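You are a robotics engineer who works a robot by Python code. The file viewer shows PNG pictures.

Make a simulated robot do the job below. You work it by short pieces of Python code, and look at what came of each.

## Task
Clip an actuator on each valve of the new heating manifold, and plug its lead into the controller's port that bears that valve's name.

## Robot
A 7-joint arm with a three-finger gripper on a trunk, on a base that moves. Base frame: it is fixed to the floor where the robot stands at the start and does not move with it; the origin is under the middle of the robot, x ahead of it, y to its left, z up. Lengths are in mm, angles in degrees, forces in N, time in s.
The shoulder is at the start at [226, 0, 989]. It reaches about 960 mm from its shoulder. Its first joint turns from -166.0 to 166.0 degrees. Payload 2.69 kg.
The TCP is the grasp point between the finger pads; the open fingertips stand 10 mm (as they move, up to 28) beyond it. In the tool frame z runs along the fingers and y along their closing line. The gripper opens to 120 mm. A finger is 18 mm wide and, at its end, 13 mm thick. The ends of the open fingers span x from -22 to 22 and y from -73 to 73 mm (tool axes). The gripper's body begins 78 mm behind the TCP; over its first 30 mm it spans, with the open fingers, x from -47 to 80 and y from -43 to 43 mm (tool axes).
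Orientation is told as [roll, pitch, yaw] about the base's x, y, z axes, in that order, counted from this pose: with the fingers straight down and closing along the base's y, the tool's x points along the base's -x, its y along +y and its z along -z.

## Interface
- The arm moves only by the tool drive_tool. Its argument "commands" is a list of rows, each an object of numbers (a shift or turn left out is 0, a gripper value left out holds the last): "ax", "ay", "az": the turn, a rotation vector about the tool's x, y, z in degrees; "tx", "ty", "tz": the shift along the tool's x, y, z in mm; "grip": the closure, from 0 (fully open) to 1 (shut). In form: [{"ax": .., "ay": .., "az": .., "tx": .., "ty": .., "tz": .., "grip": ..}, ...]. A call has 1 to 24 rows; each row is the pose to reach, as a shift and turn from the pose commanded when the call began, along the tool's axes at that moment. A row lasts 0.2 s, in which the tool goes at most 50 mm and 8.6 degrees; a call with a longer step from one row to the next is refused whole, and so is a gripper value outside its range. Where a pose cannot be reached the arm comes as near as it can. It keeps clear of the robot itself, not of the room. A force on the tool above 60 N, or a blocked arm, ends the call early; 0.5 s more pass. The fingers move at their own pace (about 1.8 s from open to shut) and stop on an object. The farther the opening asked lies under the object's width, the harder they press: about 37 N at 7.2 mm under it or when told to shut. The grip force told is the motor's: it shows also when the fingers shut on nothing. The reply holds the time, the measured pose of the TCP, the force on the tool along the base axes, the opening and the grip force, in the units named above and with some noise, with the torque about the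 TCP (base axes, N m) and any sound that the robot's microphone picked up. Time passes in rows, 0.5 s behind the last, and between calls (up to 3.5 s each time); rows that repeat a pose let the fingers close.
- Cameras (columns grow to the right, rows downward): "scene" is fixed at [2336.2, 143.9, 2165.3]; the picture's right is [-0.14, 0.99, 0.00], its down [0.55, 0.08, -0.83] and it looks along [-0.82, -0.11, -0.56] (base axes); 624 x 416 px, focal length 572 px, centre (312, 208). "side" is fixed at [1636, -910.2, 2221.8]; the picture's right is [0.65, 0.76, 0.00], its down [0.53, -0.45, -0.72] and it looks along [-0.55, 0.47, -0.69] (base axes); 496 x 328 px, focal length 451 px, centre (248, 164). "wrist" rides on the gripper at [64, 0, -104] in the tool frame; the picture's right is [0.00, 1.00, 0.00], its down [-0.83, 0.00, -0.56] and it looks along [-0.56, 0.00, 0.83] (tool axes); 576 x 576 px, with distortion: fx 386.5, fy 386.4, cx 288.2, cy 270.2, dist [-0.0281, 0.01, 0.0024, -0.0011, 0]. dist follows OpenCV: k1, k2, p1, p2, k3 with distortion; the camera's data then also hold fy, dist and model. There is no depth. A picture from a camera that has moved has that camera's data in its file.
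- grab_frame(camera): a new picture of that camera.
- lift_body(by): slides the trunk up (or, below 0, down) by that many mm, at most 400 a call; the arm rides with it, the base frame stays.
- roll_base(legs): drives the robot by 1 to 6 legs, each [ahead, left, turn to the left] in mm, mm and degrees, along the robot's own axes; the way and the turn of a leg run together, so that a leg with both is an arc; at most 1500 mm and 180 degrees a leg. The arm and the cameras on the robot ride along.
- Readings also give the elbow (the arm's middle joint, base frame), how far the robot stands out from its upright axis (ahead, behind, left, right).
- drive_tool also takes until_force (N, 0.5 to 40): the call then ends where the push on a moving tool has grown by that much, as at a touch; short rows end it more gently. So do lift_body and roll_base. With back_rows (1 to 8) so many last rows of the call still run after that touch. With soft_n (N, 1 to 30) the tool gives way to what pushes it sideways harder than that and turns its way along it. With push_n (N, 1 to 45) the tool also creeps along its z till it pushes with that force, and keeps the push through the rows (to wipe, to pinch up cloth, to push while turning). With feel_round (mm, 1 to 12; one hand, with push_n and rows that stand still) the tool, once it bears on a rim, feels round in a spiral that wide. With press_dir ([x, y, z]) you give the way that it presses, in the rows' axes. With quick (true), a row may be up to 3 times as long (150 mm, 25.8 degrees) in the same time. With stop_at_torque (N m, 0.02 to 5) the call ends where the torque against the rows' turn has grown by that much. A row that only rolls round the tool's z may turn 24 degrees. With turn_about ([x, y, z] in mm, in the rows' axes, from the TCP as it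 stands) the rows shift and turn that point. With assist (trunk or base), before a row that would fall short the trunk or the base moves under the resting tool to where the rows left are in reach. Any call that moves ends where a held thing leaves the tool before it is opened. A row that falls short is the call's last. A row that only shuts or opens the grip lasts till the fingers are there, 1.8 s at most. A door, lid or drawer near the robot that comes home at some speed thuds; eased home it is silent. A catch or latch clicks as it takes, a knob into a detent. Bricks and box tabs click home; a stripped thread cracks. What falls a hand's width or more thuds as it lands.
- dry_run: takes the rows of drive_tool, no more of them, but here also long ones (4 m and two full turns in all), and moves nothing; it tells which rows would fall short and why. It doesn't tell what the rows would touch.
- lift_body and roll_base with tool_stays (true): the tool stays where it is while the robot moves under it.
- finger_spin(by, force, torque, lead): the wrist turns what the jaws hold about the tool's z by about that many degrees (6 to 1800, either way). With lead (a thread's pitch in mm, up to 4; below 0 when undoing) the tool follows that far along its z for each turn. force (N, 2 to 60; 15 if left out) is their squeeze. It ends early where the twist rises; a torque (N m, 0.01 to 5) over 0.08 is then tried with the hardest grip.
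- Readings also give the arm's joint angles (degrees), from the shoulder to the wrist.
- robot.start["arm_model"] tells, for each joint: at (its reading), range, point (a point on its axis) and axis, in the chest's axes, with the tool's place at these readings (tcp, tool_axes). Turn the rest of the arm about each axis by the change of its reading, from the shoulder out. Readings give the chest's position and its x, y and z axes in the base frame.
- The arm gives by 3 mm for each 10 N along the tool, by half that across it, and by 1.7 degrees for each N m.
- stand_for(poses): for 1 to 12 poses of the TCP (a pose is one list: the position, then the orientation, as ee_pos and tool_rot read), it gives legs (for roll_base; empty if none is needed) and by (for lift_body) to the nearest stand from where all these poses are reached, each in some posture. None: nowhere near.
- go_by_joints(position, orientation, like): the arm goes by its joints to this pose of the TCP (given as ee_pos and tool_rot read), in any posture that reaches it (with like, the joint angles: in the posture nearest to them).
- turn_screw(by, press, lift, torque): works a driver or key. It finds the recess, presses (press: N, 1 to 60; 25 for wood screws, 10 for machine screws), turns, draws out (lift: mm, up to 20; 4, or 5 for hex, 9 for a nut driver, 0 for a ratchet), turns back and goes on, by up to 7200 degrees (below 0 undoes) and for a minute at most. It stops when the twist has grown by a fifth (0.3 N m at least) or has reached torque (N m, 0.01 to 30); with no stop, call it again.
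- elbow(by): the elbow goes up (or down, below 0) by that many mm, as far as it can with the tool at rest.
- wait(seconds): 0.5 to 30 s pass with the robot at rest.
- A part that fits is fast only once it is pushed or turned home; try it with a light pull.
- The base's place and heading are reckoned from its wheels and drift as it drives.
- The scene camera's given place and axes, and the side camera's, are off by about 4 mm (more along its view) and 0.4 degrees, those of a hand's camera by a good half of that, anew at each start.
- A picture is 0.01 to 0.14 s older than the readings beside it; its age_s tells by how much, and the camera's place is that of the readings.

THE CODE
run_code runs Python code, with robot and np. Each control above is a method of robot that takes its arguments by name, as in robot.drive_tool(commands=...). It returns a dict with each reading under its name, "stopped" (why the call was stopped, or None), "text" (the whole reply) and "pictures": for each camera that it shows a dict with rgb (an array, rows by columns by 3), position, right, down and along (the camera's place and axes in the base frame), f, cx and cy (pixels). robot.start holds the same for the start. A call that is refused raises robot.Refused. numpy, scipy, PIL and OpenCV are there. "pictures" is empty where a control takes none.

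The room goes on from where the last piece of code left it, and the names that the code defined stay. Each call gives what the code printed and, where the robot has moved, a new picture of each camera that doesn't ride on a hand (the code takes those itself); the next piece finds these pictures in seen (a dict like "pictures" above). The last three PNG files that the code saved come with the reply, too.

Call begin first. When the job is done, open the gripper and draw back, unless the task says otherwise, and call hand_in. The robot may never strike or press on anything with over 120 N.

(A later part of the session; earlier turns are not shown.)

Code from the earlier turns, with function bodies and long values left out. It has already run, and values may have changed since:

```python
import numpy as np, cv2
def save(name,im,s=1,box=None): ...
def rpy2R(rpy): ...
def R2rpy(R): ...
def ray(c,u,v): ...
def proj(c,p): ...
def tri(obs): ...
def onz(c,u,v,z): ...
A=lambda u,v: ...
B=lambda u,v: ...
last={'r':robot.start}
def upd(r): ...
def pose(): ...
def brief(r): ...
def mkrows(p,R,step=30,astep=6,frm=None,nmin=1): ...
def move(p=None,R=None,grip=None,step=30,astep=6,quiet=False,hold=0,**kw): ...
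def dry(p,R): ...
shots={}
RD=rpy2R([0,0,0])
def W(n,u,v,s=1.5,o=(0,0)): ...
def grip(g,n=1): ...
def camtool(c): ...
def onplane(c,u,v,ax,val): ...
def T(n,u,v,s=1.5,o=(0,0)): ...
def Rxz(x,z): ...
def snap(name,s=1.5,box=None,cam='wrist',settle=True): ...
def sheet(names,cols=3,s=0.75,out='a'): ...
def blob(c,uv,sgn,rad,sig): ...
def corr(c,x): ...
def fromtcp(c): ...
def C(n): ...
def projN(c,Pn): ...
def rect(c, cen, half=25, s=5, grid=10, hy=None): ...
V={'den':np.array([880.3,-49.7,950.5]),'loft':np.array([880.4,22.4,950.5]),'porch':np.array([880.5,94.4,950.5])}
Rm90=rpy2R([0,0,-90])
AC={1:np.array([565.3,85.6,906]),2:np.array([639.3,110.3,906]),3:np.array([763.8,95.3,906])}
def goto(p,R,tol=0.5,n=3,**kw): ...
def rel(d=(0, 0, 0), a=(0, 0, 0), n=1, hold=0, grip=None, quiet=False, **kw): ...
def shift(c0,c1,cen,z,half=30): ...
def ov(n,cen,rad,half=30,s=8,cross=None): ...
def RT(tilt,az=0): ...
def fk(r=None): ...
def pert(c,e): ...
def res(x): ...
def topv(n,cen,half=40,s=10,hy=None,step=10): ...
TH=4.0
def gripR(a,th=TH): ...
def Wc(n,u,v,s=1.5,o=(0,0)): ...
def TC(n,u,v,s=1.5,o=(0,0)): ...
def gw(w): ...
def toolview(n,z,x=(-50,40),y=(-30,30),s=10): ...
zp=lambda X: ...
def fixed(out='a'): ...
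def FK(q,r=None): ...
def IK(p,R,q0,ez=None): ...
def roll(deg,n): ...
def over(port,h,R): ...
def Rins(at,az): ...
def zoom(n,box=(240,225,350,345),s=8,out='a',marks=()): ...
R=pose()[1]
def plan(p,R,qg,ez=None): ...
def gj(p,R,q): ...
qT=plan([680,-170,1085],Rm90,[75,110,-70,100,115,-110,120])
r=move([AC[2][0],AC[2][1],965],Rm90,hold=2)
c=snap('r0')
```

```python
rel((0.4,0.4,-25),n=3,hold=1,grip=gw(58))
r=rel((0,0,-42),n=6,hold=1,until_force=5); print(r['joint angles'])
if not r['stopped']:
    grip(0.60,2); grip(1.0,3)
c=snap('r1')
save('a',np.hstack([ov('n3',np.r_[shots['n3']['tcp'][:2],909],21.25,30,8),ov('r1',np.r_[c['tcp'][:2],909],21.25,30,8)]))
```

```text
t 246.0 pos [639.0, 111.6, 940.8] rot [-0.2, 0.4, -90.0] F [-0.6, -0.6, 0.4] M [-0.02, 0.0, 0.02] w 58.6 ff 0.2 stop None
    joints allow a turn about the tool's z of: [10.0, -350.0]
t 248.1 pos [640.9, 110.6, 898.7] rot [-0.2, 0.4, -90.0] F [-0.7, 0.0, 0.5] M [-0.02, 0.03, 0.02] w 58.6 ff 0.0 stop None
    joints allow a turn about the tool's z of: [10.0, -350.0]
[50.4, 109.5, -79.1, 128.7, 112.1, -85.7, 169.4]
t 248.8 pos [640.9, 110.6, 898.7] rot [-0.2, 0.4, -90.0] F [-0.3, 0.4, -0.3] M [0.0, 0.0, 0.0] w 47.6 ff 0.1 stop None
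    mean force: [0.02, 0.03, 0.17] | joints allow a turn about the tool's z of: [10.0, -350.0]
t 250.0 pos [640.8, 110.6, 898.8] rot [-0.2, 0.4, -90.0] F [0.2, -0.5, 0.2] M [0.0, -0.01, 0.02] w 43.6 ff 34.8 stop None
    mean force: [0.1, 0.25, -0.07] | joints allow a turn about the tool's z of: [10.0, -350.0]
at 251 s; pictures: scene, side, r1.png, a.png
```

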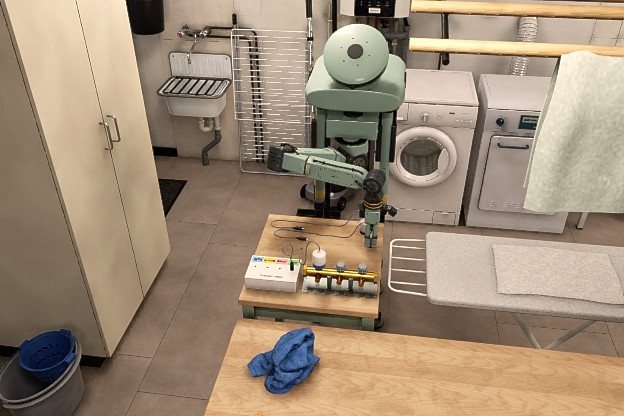

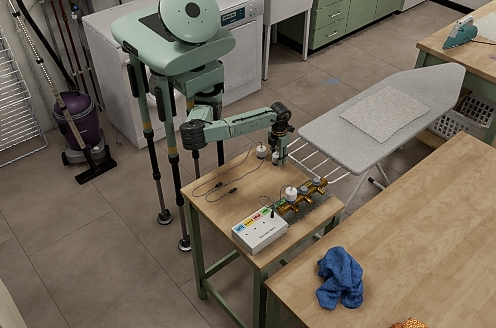

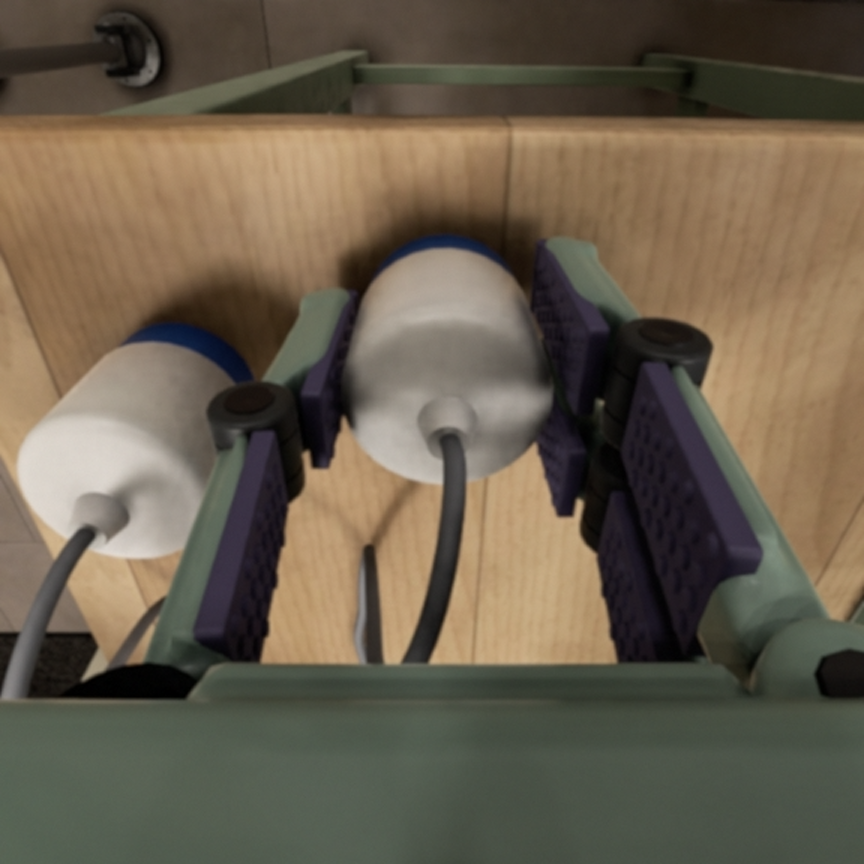

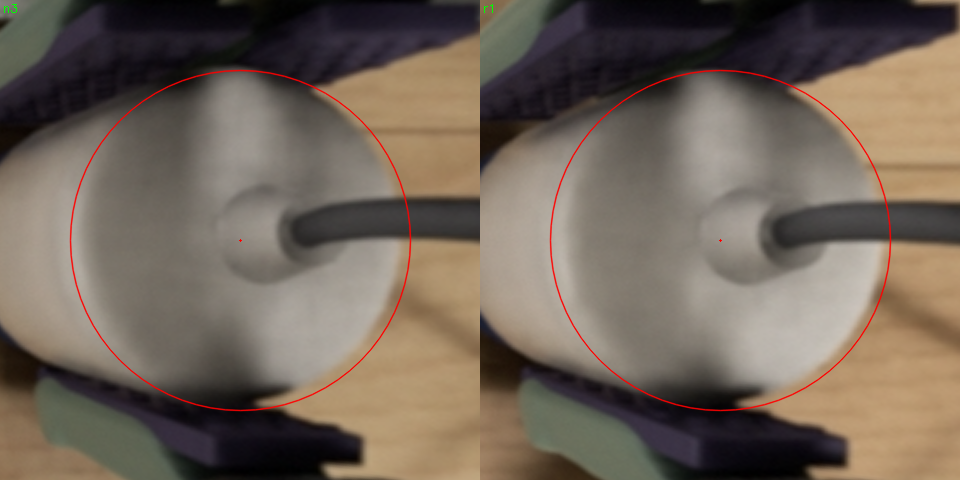

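```python
r=move([650,100,1014],Rm90,step=20,quiet=True); print(r['joint angles'])
r=move([880.5,53,1014],Rm90,step=20,hold=2); print(r['joint angles'],fk()[[3,5]])
c=snap('r2'); print(c['tcp'],R2rpy(c['R']))
save('a',ov('r2',V['porch'],[13.75,2],22,14)); fixed('b')
```

```text
[52.2, 115.4, -65.9, 118.5, 123.9, -96.9, 163.8]
t 255.0 pos [880.6, 54.6, 1012.8] rot [0.4, 0.0, -89.9] F [-0.2, 0.8, -1.0] M [-0.04, -0.01, -0.02] w 43.6 ff 34.4 stop None
    mean force: [0.71, -0.05, -0.45] | joints allow a turn about the tool's z of: [40.0, -300.0]
[33.3, 111.6, -82.9, 71.8, 108.6, -102.7, 131.8] [[ 598.35 -154.54 1155.7 ]
 [ 879.65   53.54 1247.45]]
[ 880.5   54.6 1012.9] [  0.4   0.  -89.9]
at 256 s; pictures: scene, side, r2.png, a.png, b.png
```

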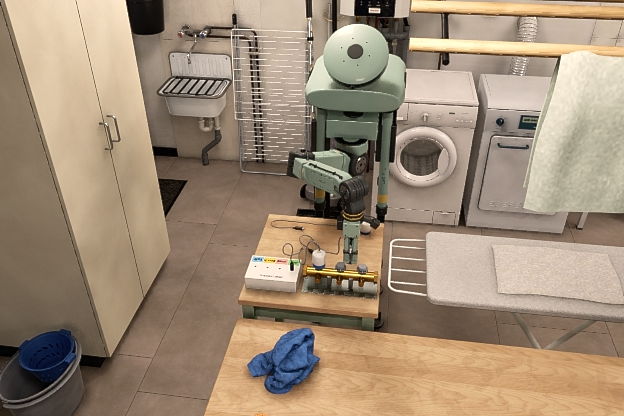

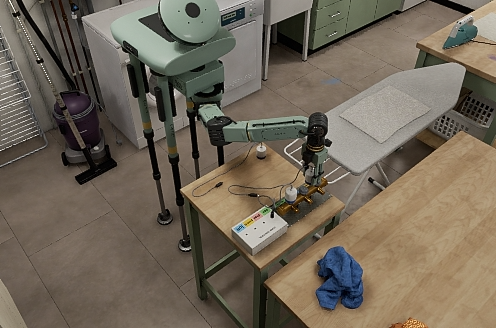

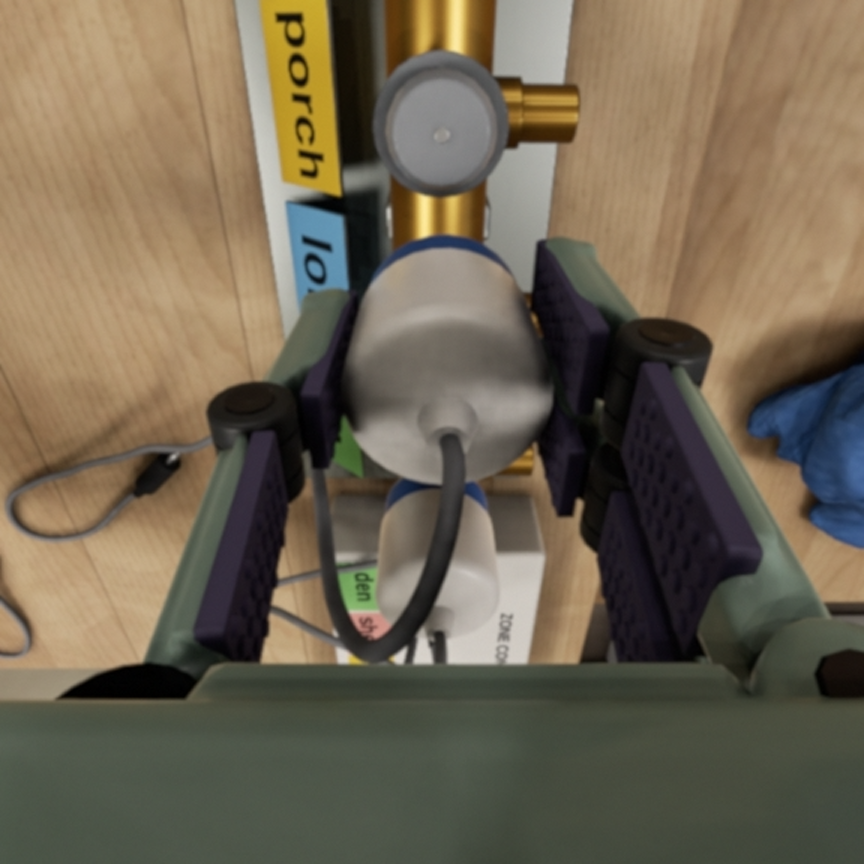

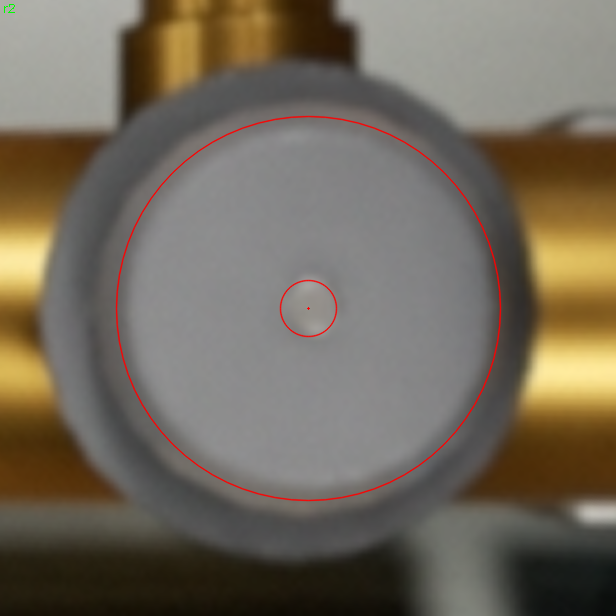

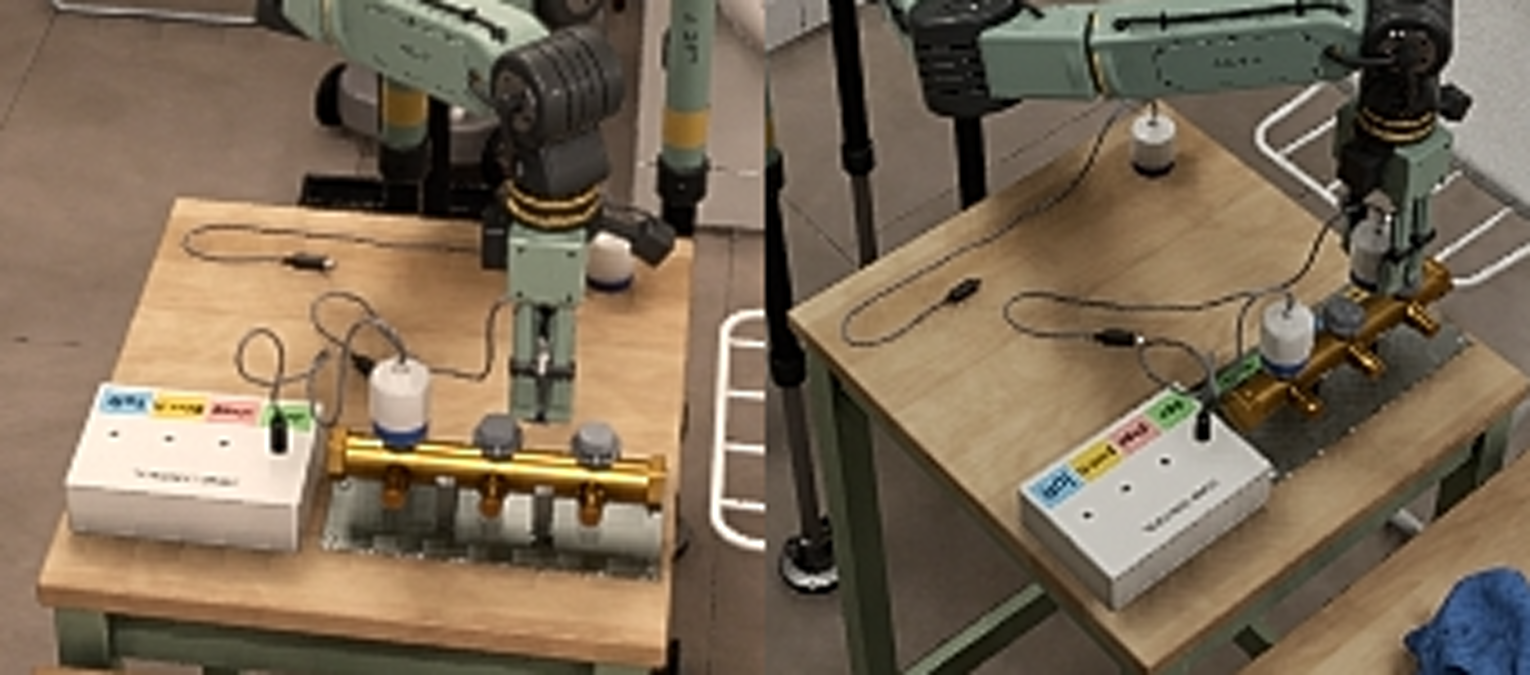

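```python
rel((0,40.0,0),n=4,hold=1)
rel((0,0,-12),n=2,hold=1)
r=rel((0,0,-30),n=20,until_force=6)
c=snap('r3'); brief(last['r'])
```

```text
t 257.0 pos [880.8, 93.9, 1014.9] rot [0.4, 0.0, -89.9] F [0.0, 0.4, -1.0] M [0.03, 0.02, -0.02] w 43.6 ff 34.8 stop None
    joints allow a turn about the tool's z of: [40.0, -310.0]
t 257.9 pos [880.8, 94.1, 1001.5] rot [0.4, 0.0, -89.9] F [-0.3, -0.1, -1.9] M [0.03, -0.02, 0.0] w 43.6 ff 35.2 stop None
    joints allow a turn about the tool's z of: [40.0, -310.0]
t 261.6 pos [879.3, 96.0, 981.2] rot [0.1, 0.4, -89.8] F [0.0, 3.1, 0.8] M [0.02, -0.01, -0.03] w 43.6 ff 35.6 stop stopped in row 16: the force on the tool changed by as much as was asked; the commanded pose now lies on the row's line, as far along as the tool got
    joints allow a turn about the tool's z of: [40.0, -310.0] | heard: snap | stopped in row 16: the force on the tool changed by as much as was asked; the commanded pose now lies on the row's line, as far along as the tool got
t 262.1 pos [879.3, 96.1, 981.2] rot [0.1, 0.3, -89.8] F [-0.9, 4.2, 1.2] M [0.14, 0.03, -0.03] w 43.6 ff 35.3 stop None
    mean force: [-0.74, 3.58, 0.82]
at 262 s; pictures: scene, side, r3.png
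```

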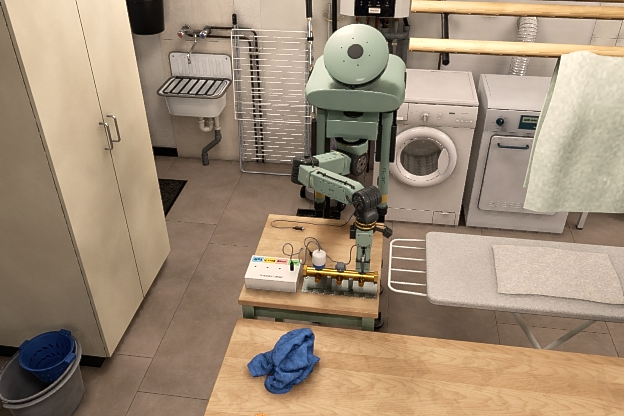

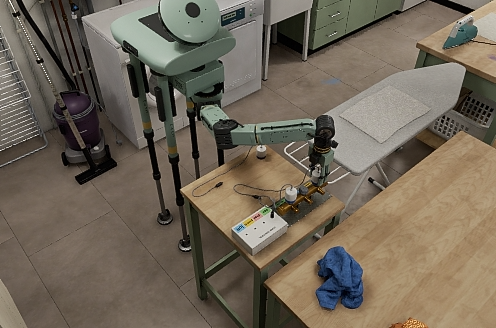

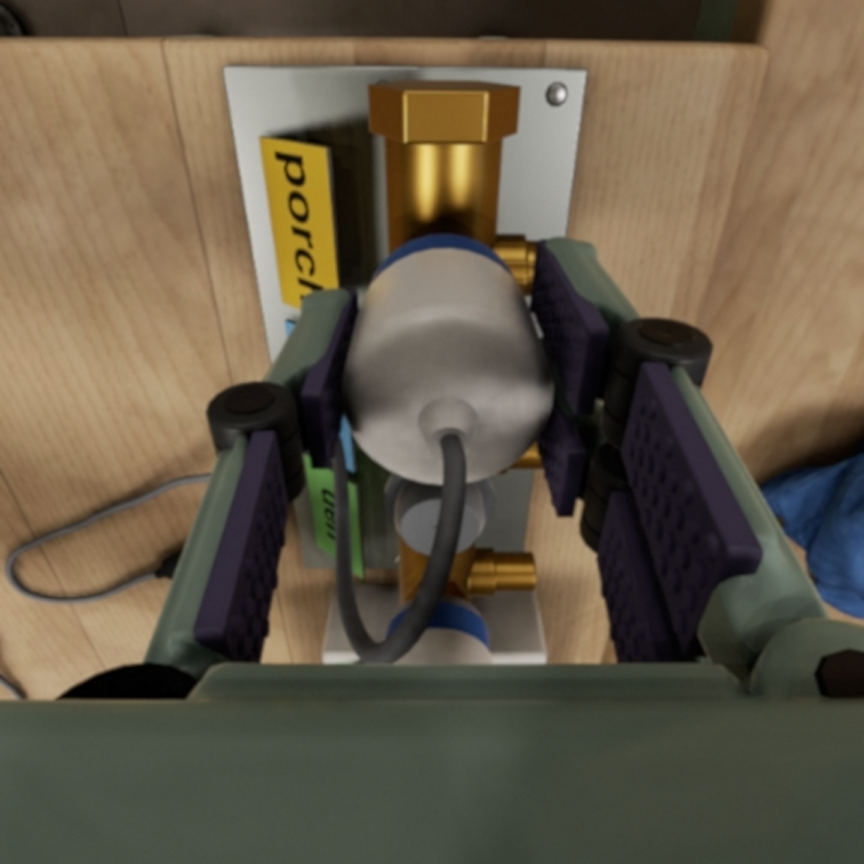

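```python
def seat_and_pull():
    r=rel((0,0,-8),n=12,until_force=15)
    for i in range(8):
        r=rel((0,0,1.2),n=2,hold=3,quiet=True); print(r['ee_pos'],r['mean force'],r['stopped'],'heard' in r['text'])
        if r['mean force'][2]<-4.5: break
    rel((0,0,-2.5),n=2,hold=2)
rel((0,0.8,0),n=1,hold=1,quiet=True)
seat_and_pull()
grip(gw(62),3)
rel((0,0,95),n=6,hold=1)
r=move([760,20,1080],rpy2R([0,0,-30]),grip=gw(90),quiet=True)
r=move([690,-80,1070],RD); print(r['joint angles'])
snap('r4'); fixed()
```

```text
t 265.7 pos [879.3, 96.2, 981.1] rot [0.1, 0.0, -89.8] F [-3.0, 0.8, 1.8] M [0.04, -0.04, 0.01] w 43.6 ff 34.8 stop stopped in row 12: the force on the tool changed by as much as was asked; the commanded pose now lies on the row's line, as far along as the tool got
    joints allow a turn about the tool's z of: [40.0, -310.0] | stopped in row 12: the force on the tool changed by as much as was asked; the commanded pose now lies on the row's line, as far along as the tool got
[879.3, 96.2, 981.1] [-4.44, 2.83, -2.61] None False
[879.3, 96.2, 981.1] [-4.16, 2.6, -2.15] None False
[879.3, 96.2, 981.1] [-4.69, 2.07, -5.97] None False
t 269.9 pos [879.3, 96.2, 981.1] rot [0.0, 0.1, -89.8] F [-3.9, 3.7, -1.0] M [0.01, -0.05, -0.03] w 43.6 ff 34.7 stop None
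    mean force: [-3.98, 2.47, -1.71] | joints allow a turn about the tool's z of: [40.0, -310.0]
t 271.9 pos [879.3, 96.2, 981.1] rot [0.1, 0.1, -89.8] F [-0.7, 0.0, 0.6] M [0.02, -0.02, 0.02] w 62.3 ff 0.1 stop None
    mean force: [-0.07, -0.05, 0.0] | joints allow a turn about the tool's z of: [40.0, -310.0]
t 273.7 pos [881.1, 95.9, 1076.2] rot [0.0, 0.1, -89.8] F [0.2, 0.4, 0.2] M [0.02, 0.05, 0.01] w 62.3 ff 0.0 stop None
    joints allow a turn about the tool's z of: [40.0, -300.0]
t 277.7 pos [688.9, -81.6, 1069.5] rot [0.3, -0.3, 0.2] F [0.0, -0.5, 0.7] M [0.02, 0.01, -0.01] w 90.1 ff 0.1 stop None
    joints allow a turn about the tool's z of: [30.0, -220.0]
[71.1, 111.4, -60.5, 106.1, 120.5, -109.5, 45.9]
at 278 s; pictures: scene, side, r4.png, a.png
```

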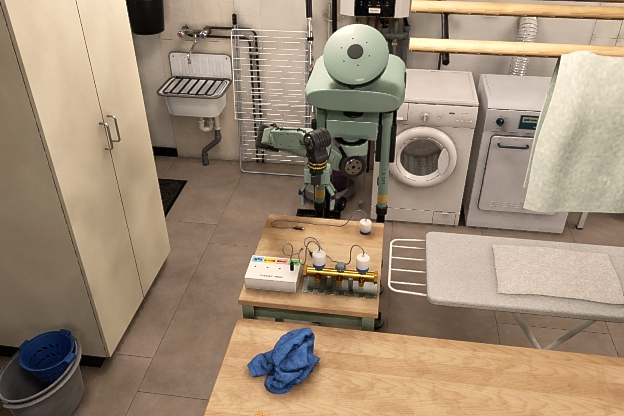

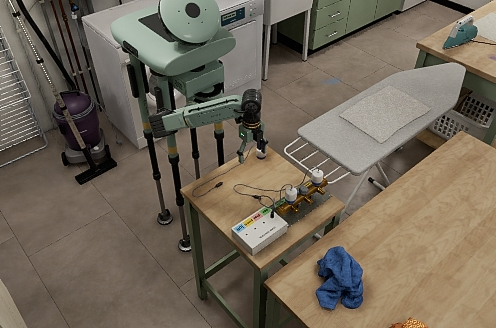

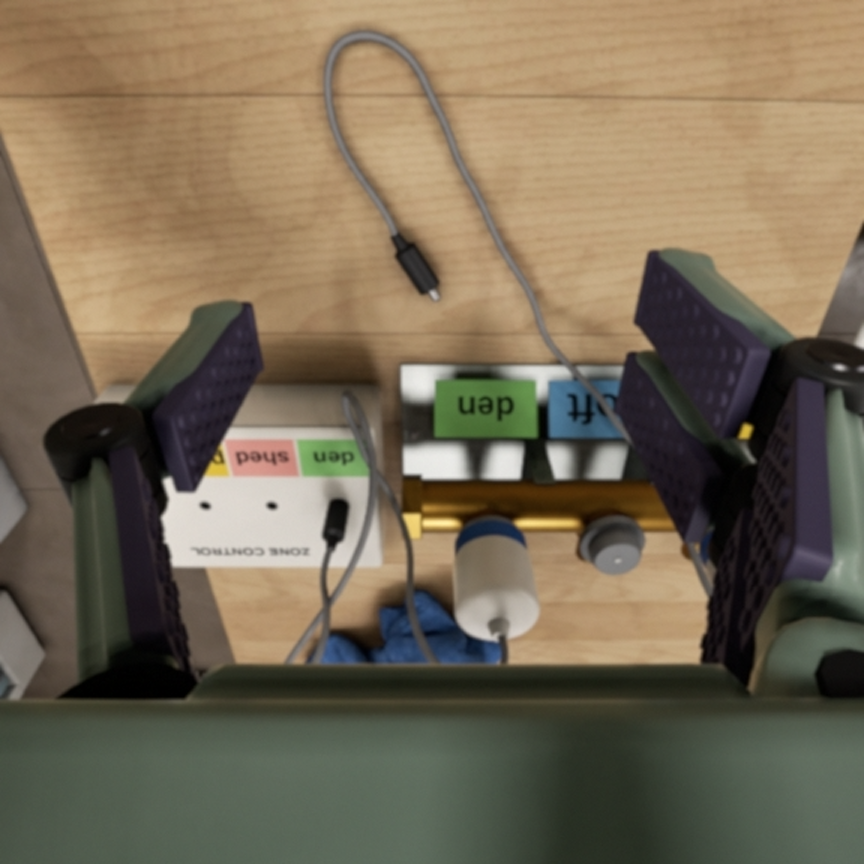

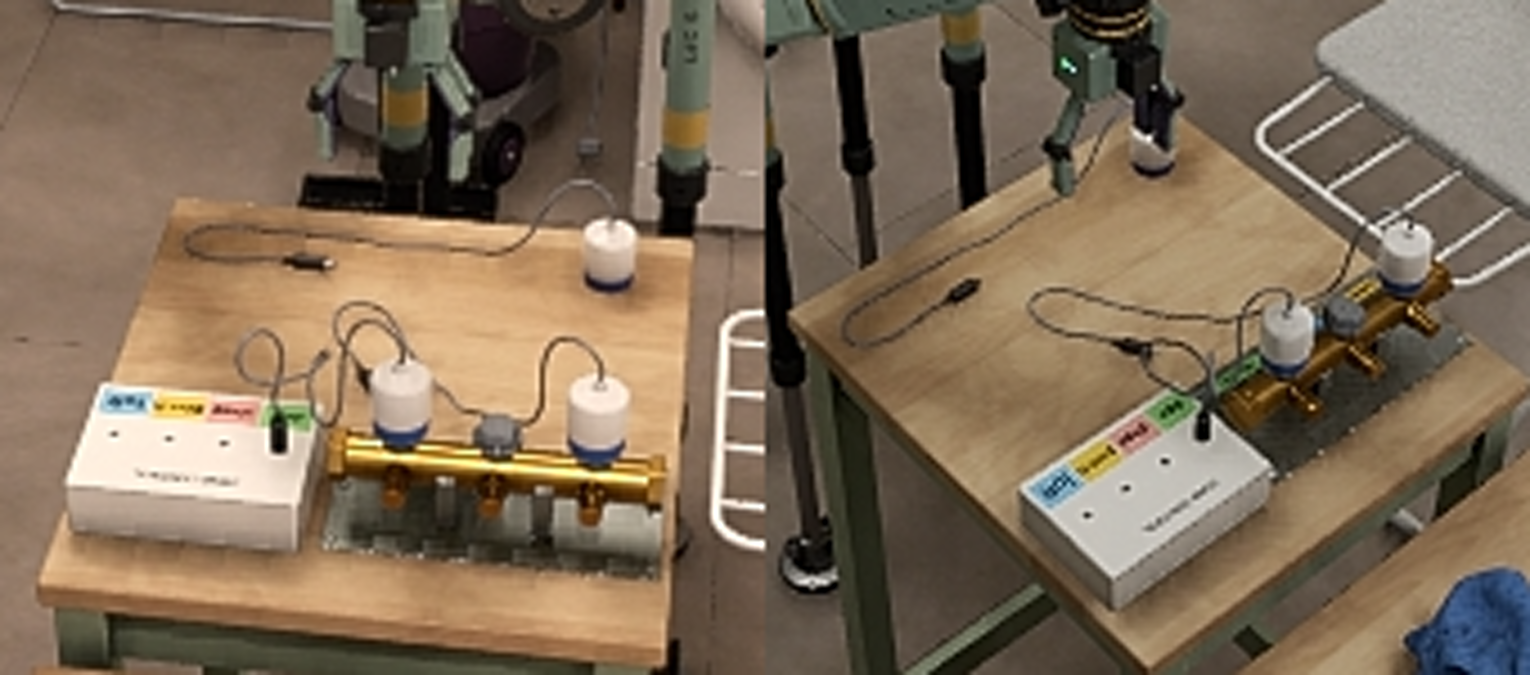

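```python
ZP=866.6
tip=onz(*Wc('r4',438,299),ZP); rear=onz(*Wc('r4',395,235),ZP); print(tip,rear,np.linalg.norm(tip-rear))
a=(tip-rear)/np.linalg.norm(tip-rear); print(np.degrees(np.arctan2(a[1],a[0])))
Rg=gripR(a); tg=tip-a*33.5-Rg[:,2]*24
r=move(np.r_[tg[:2],1040],Rg,grip=gw(26),quiet=True)
r=move(np.r_[tg[:2],925],Rg,step=20,hold=2); print(r['joint angles'],fk()[[3,5]])
c=snap('r5')
def plugview(n,out='a',**k):
    c=shots[n]; R=c['R']; z0=(ZP-c['tcp'][2])/R[2,2]; sl=-R[2,0]/R[2,2]
    im=toolview(n,lambda X:z0+sl*X,**k); print('z0',z0,'slope',sl)
    if out: save(out,im)
    return im
plugview('r5');
```

```text
[759.36 -80.5  866.6 ] [ 722.19 -103.85  866.6 ] 43.88804113170199
32.132260902492305
t 281.7 pos [729.9, -98.3, 924.7] rot [0.2, -4.2, 31.7] F [0.6, -0.3, -0.2] M [0.02, -0.04, 0.02] w 27.1 ff 0.1 stop None
    mean force: [0.42, 0.44, -0.46] | joints allow a turn about the tool's z of: [140.0, -180.0]
[73.2, 100.2, -75.2, 114.1, 105.0, -94.9, 11.5] [[ 435.31 -327.02 1093.  ]
 [ 715.8  -108.33 1158.93]]
z0 58.457343713655405 slope -0.07343585698899517
at 282 s; pictures: scene, side, r5.png, a.png
```

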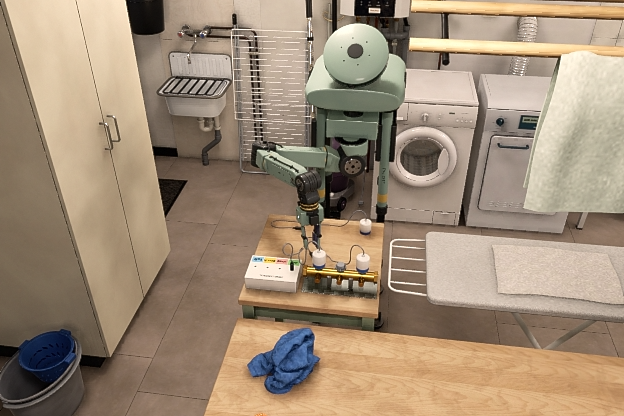

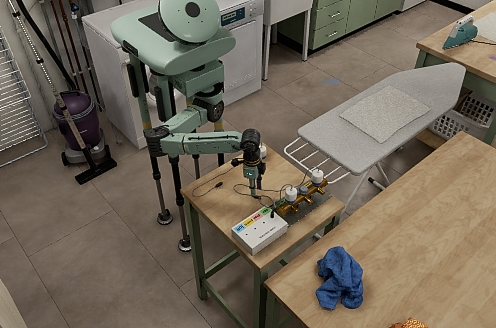

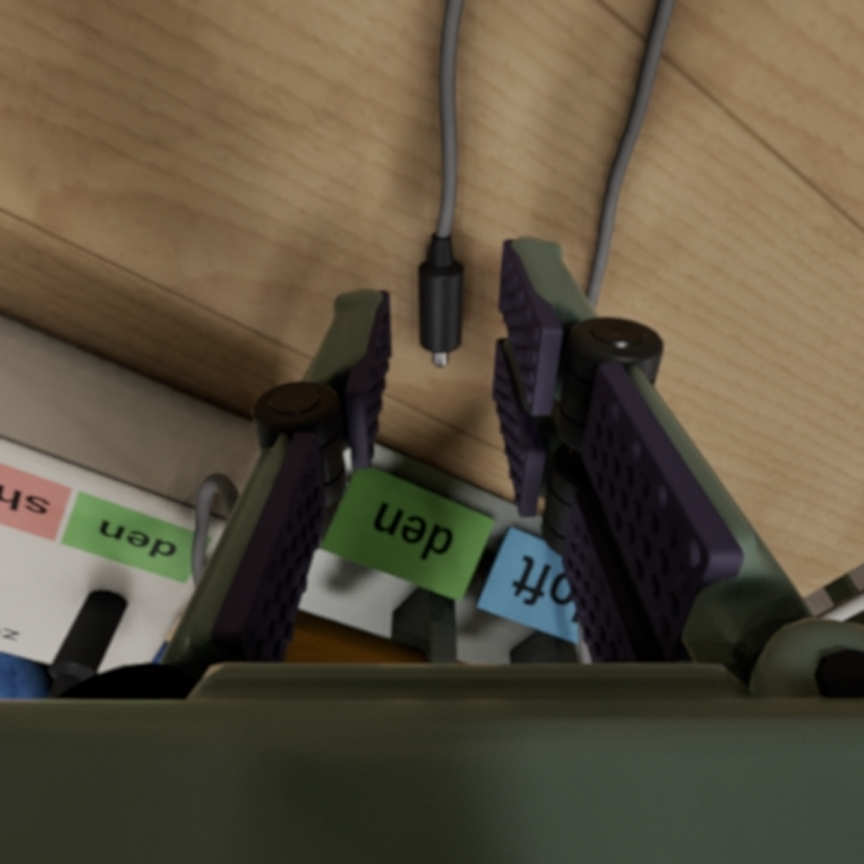

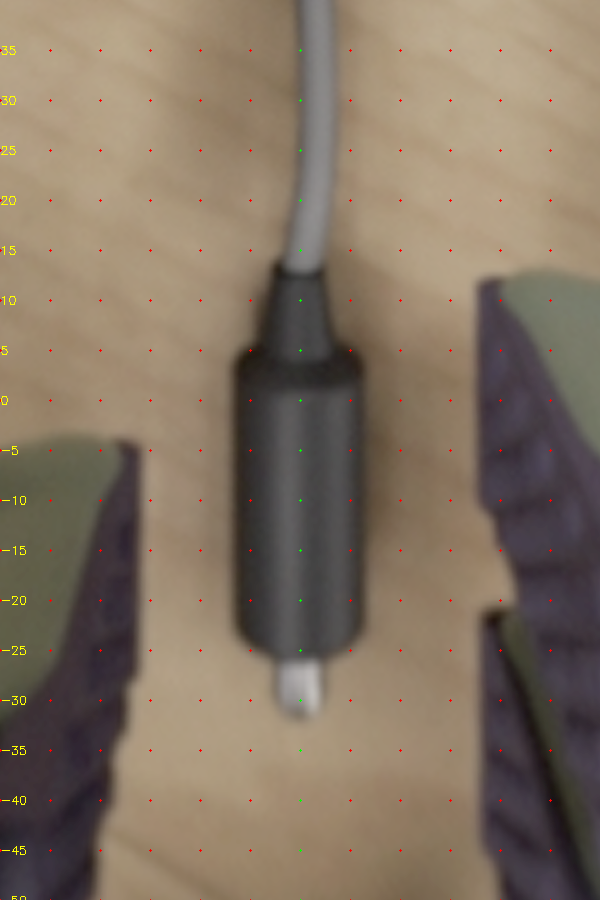

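```python
rel((0,0,-26),n=4,hold=1)
r=rel((0,0,-14),n=14,until_force=2.5)
rel((0,0,0.3),n=1,hold=1,grip=gw(20))
c=snap('r6',0); save('a',toolview('r6',zp))
```

```text
t 283.6 pos [729.8, -98.3, 898.9] rot [0.2, -4.2, 31.7] F [0.6, -0.5, -0.5] M [-0.01, -0.01, 0.02] w 27.1 ff 0.0 stop None
    joints allow a turn about the tool's z of: [160.0, -180.0]
t 286.4 pos [728.4, -99.2, 889.8] rot [0.2, -4.2, 31.7] F [-0.6, 1.2, 0.1] M [0.0, 0.01, 0.0] w 27.1 ff 0.1 stop stopped in row 11: the force on the tool changed by as much as was asked; the commanded pose now lies on the row's line, as far along as the tool got
    joints allow a turn about the tool's z of: [160.0, -180.0] | stopped in row 11: the force on the tool changed by as much as was asked; the commanded pose now lies on the row's line, as far along as the tool got
t 287.2 pos [728.4, -99.2, 889.8] rot [0.2, -4.2, 31.7] F [-0.1, 1.4, -0.1] M [0.02, -0.01, 0.01] w 20.8 ff 0.0 stop None
    joints allow a turn about the tool's z of: [160.0, -180.0]
at 288 s; pictures: scene, side, a.png
```

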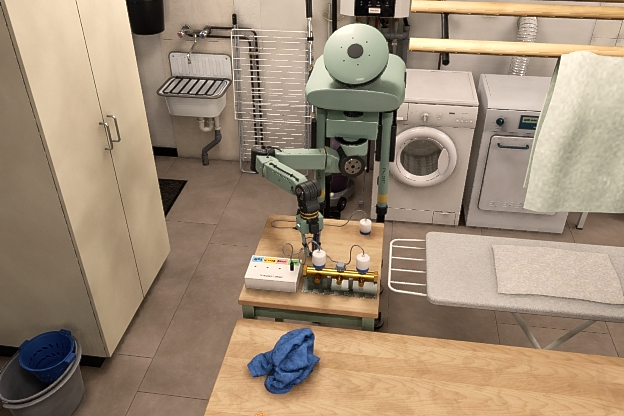

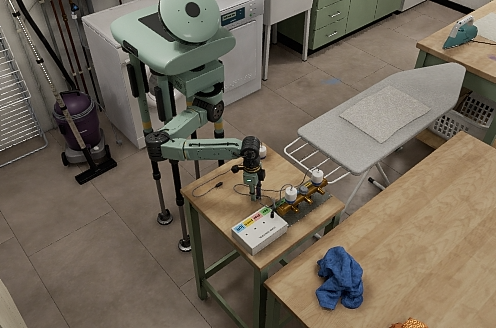

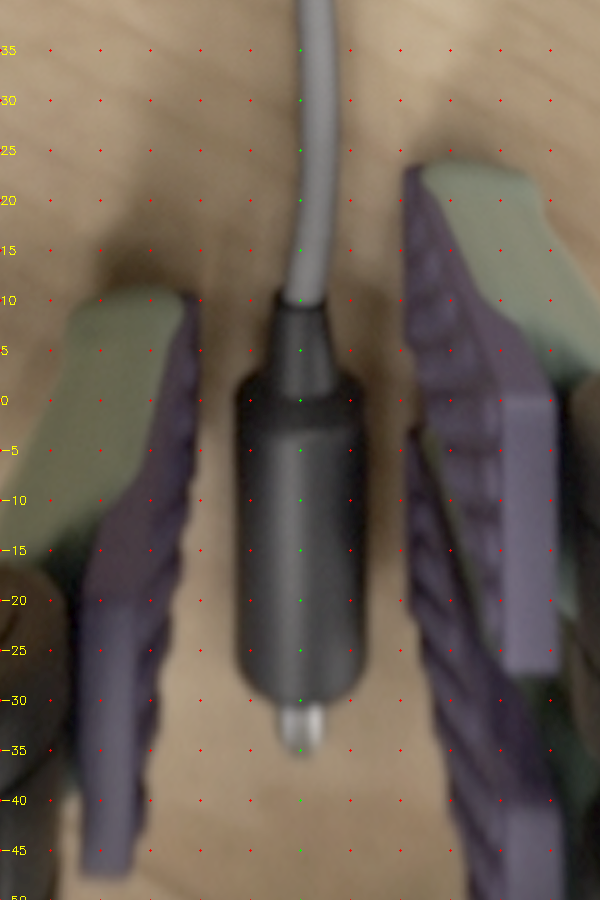

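```python
grip(gw(15),2); grip(1.0,3)
rel((0,0,30),n=4,hold=1)
snap('r7',0)
save('b',np.hstack([toolview('p6',zp),toolview('r7',zp)]))
move([700,-110,980],Rg,step=20,quiet=True)
r=move([690,-150,1040],rpy2R([0,0,-30]),astep=5,quiet=True)
r=move([690,-190,1050],Rm90,astep=5,hold=2); print(r['joint angles'],fk()[[3,5]])
snap('r8'); fixed()
```

```text
t 288.5 pos [728.4, -99.2, 889.8] rot [0.2, -4.2, 31.7] F [-0.1, -0.4, 0.6] M [-0.01, 0.01, -0.01] w 15.5 ff 0.2 stop None
    mean force: [-0.12, -0.01, -0.21] | joints allow a turn about the tool's z of: [160.0, -180.0]
t 289.7 pos [728.4, -99.2, 889.7] rot [0.2, -4.2, 31.7] F [-1.4, -0.4, 0.7] M [0.02, 0.01, 0.01] w 13.8 ff 36.5 stop None
    mean force: [0.02, 0.03, 0.04] | joints allow a turn about the tool's z of: [160.0, -180.0]
t 291.2 pos [729.7, -98.4, 921.2] rot [0.1, -4.2, 31.8] F [-0.3, -0.8, 0.4] M [0.01, -0.04, -0.01] w 13.8 ff 37.1 stop None
    joints allow a turn about the tool's z of: [150.0, -180.0]
t 298.9 pos [690.0, -188.9, 1051.1] rot [0.1, 0.0, -90.1] F [-0.5, 0.0, -0.2] M [0.01, 0.01, -0.01] w 13.8 ff 37.0 stop None
    mean force: [0.25, -0.6, 0.24] | joints allow a turn about the tool's z of: [0.0, -290.0]
[83.1, 113.1, -67.4, 101.9, 118.3, -105.2, 117.5] [[ 372.52 -318.93 1174.21]
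 [ 691.24 -189.19 1285.7 ]]
at 299 s; pictures: scene, side, b.png, r8.png, a.png
```

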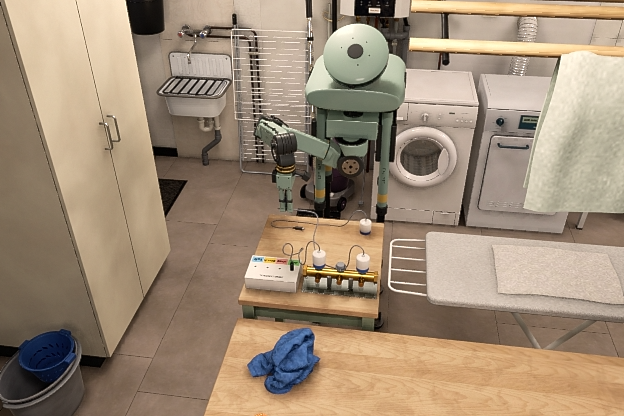

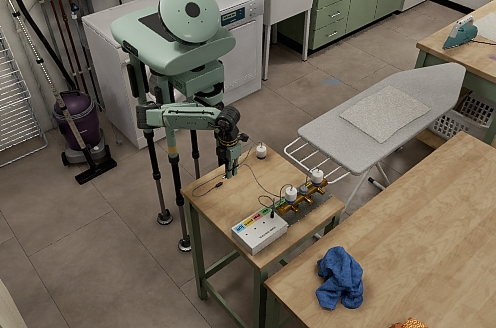

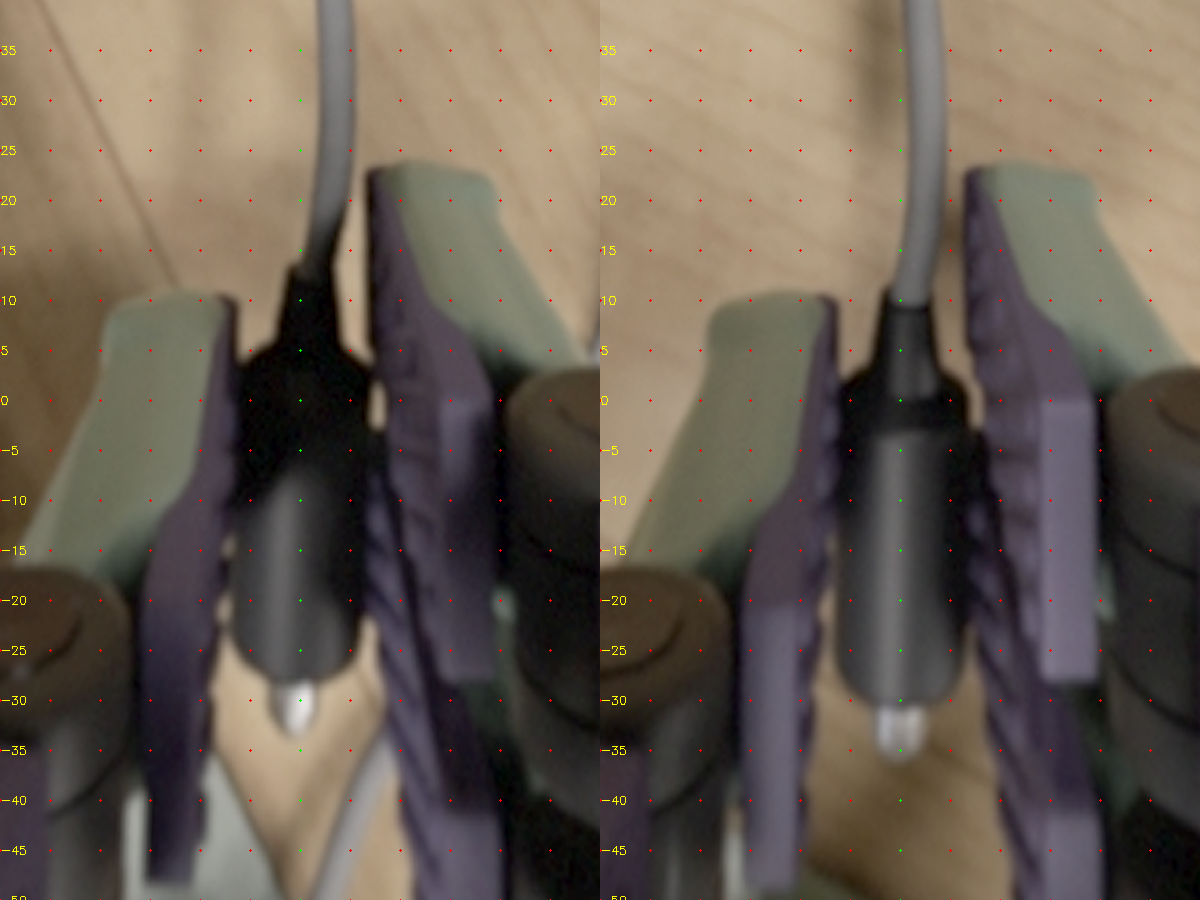

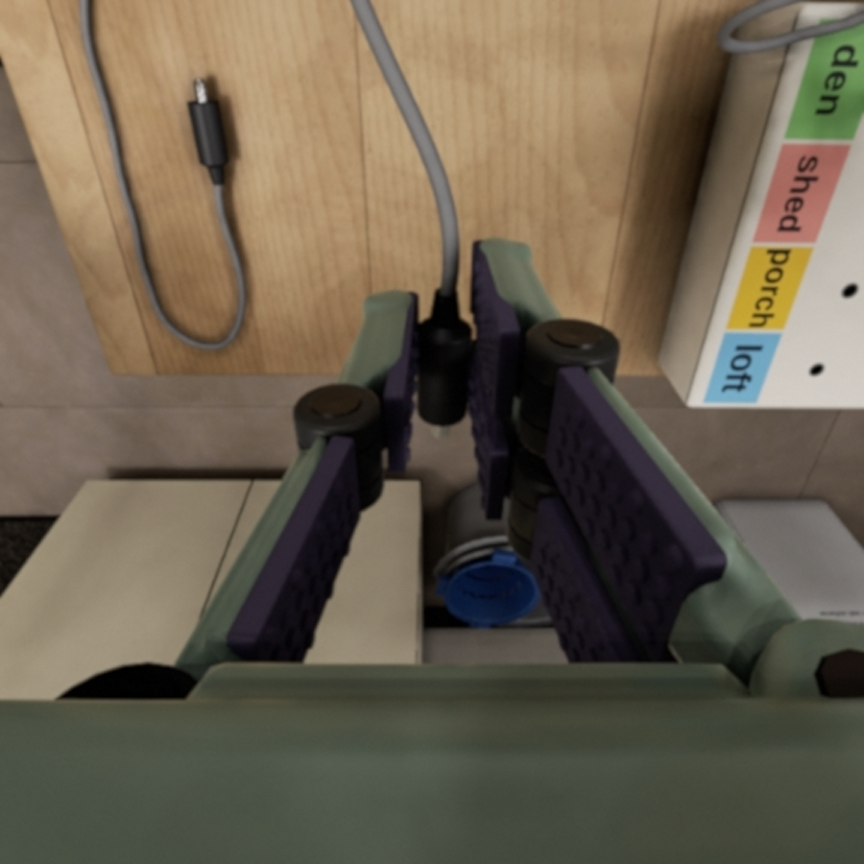

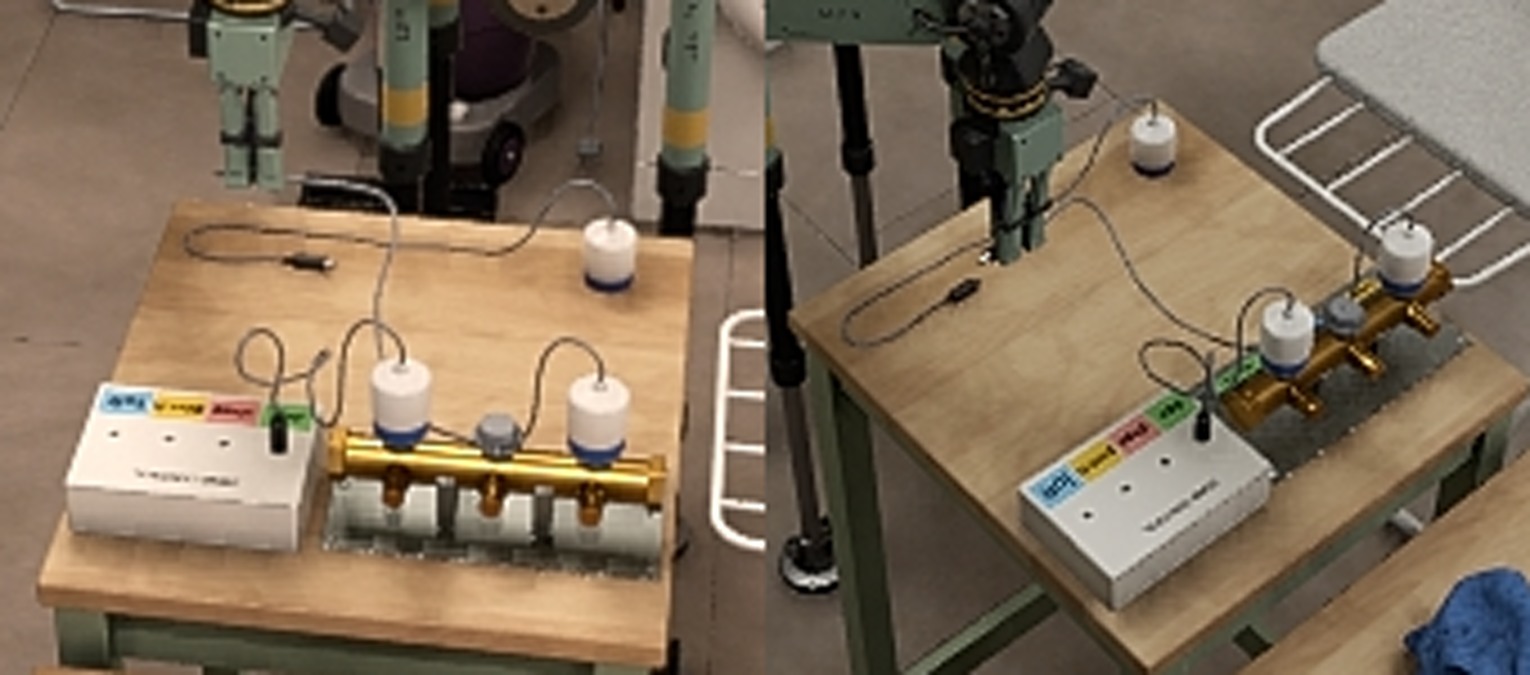

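```python
tipT=np.array([-36.0,-0.2,26.0]); aT=np.array([-1,-0.015,np.tan(np.radians(TH))])
Ri=Rins(aT,5)
pT=np.array([780,-280,1040.])
qT=plan(pT,Ri,[110,105,-95,128,145,15,135],1140)
```

```text
[114.03 109.79 -94.22 126.03 126.61  11.65 157.22] 0.0 [ 194.9  -323.71 1139.97]
   0.0 tcp [ 692. -188. 1050.] elbow [ 373. -319. 1174.] wrist [ 691. -189. 1285.] z [ 0.  0. -1.]
   0.17 tcp [ 728. -180. 1018.] elbow [ 345. -326. 1169.] wrist [ 679. -214. 1246.] z [ 0.2   0.14 -0.97]
   0.33 tcp [ 759. -179. 1000.] elbow [ 316. -331. 1163.] wrist [ 662. -238. 1206.] z [ 0.41  0.25 -0.88]
   0.5 tcp [ 784. -187.  995.] elbow [ 286. -334. 1157.] wrist [ 640. -259. 1167.] z [ 0.61  0.31 -0.73]
   0.67 tcp [ 798. -206. 1003.] elbow [ 256. -333. 1152.] wrist [ 612. -278. 1128.] z [ 0.79  0.31 -0.53]
   0.83 tcp [ 798. -237. 1019.] elbow [ 225. -330. 1146.] wrist [ 581. -292. 1091.] z [ 0.92  0.23 -0.31]
   1.0 tcp [ 780. -280. 1040.] elbow [ 195. -324. 1140.] wrist [ 546. -300. 1056.] z [ 0.99  0.09 -0.07]
at 299 s; pictures: none, as the robot has not moved
```

```python
r=move([690,-225,1080],Rm90,step=15,hold=1); print(r['joint angles'])
pT=np.array([775,-280,1060.])
qT=plan(pT,Ri,[110,105,-95,128,145,15,135],1140)
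```

```text
t 300.6 pos [689.7, -224.5, 1079.7] rot [0.1, 0.1, -90.0] F [-0.3, -0.9, -0.3] M [0.05, -0.02, 0.02] w 13.8 ff 37.3 stop None
    joints allow a turn about the tool's z of: [0.0, -280.0]
[83.2, 112.5, -65.1, 95.3, 116.6, -110.4, 112.1]
[115.66 109.3  -90.55 126.18 132.25   8.57 152.9 ] 0.0 [ 185.55 -320.84 1139.96]
   0.0 tcp [ 691. -224. 1079.] elbow [ 371. -320. 1173.] wrist [ 691. -225. 1314.] z [ 0.  0. -1.]
   0.17 tcp [ 727. -213. 1046.] elbow [ 342. -328. 1168.] wrist [ 677. -244. 1274.] z [ 0.21  0.13 -0.97]
   0.33 tcp [ 758. -205. 1027.] elbow [ 311. -332. 1162.] wrist [ 659. -261. 1233.] z [ 0.42  0.24 -0.88]
   0.5 tcp [ 781. -206. 1021.] elbow [ 280. -334. 1157.] wrist [ 636. -277. 1192.] z [ 0.62  0.3  -0.73]
   0.67 tcp [ 794. -217. 1027.] elbow [ 249. -333. 1151.] wrist [ 608. -290. 1151.] z [ 0.79  0.31 -0.53]
   0.83 tcp [ 793. -242. 1042.] elbow [ 217. -328. 1146.] wrist [ 576. -298. 1113.] z [ 0.92  0.24 -0.3 ]
   1.0 tcp [ 775. -280. 1060.] elbow [ 186. -321. 1140.] wrist [ 541. -300. 1076.] z [ 0.99  0.09 -0.07]
at 301 s; pictures: scene, side
```

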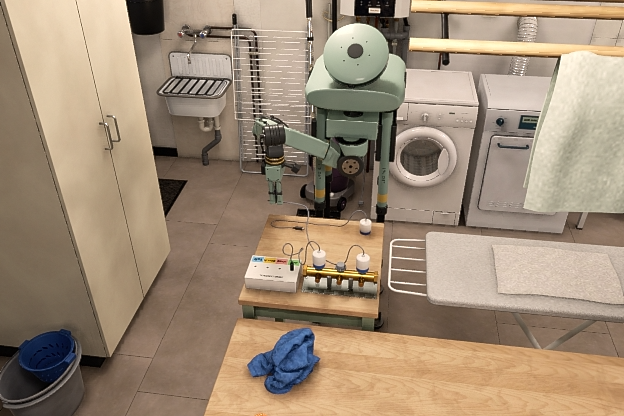

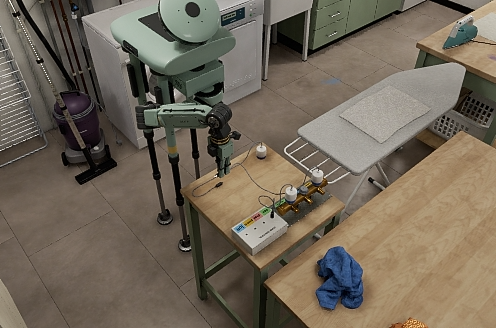

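```python
gj(pT,Ri,qT)
snap('r9'); fixed()
```

```text
t 303.9 pos [774.6, -279.6, 1060.8] rot [12.5, 86.0, -162.6] F [-0.6, 0.3, 0.1] M [0.0, 0.01, -0.05] w 13.8 ff 37.1 stop None
[115.6, 108.8, -90.4, 126.3, 135.3, 8.5, 149.5] [[ 185.08 -322.44 1137.3 ]
 [ 540.81 -300.02 1075.71]]
at 304 s; pictures: scene, side, r9.png, a.png
```

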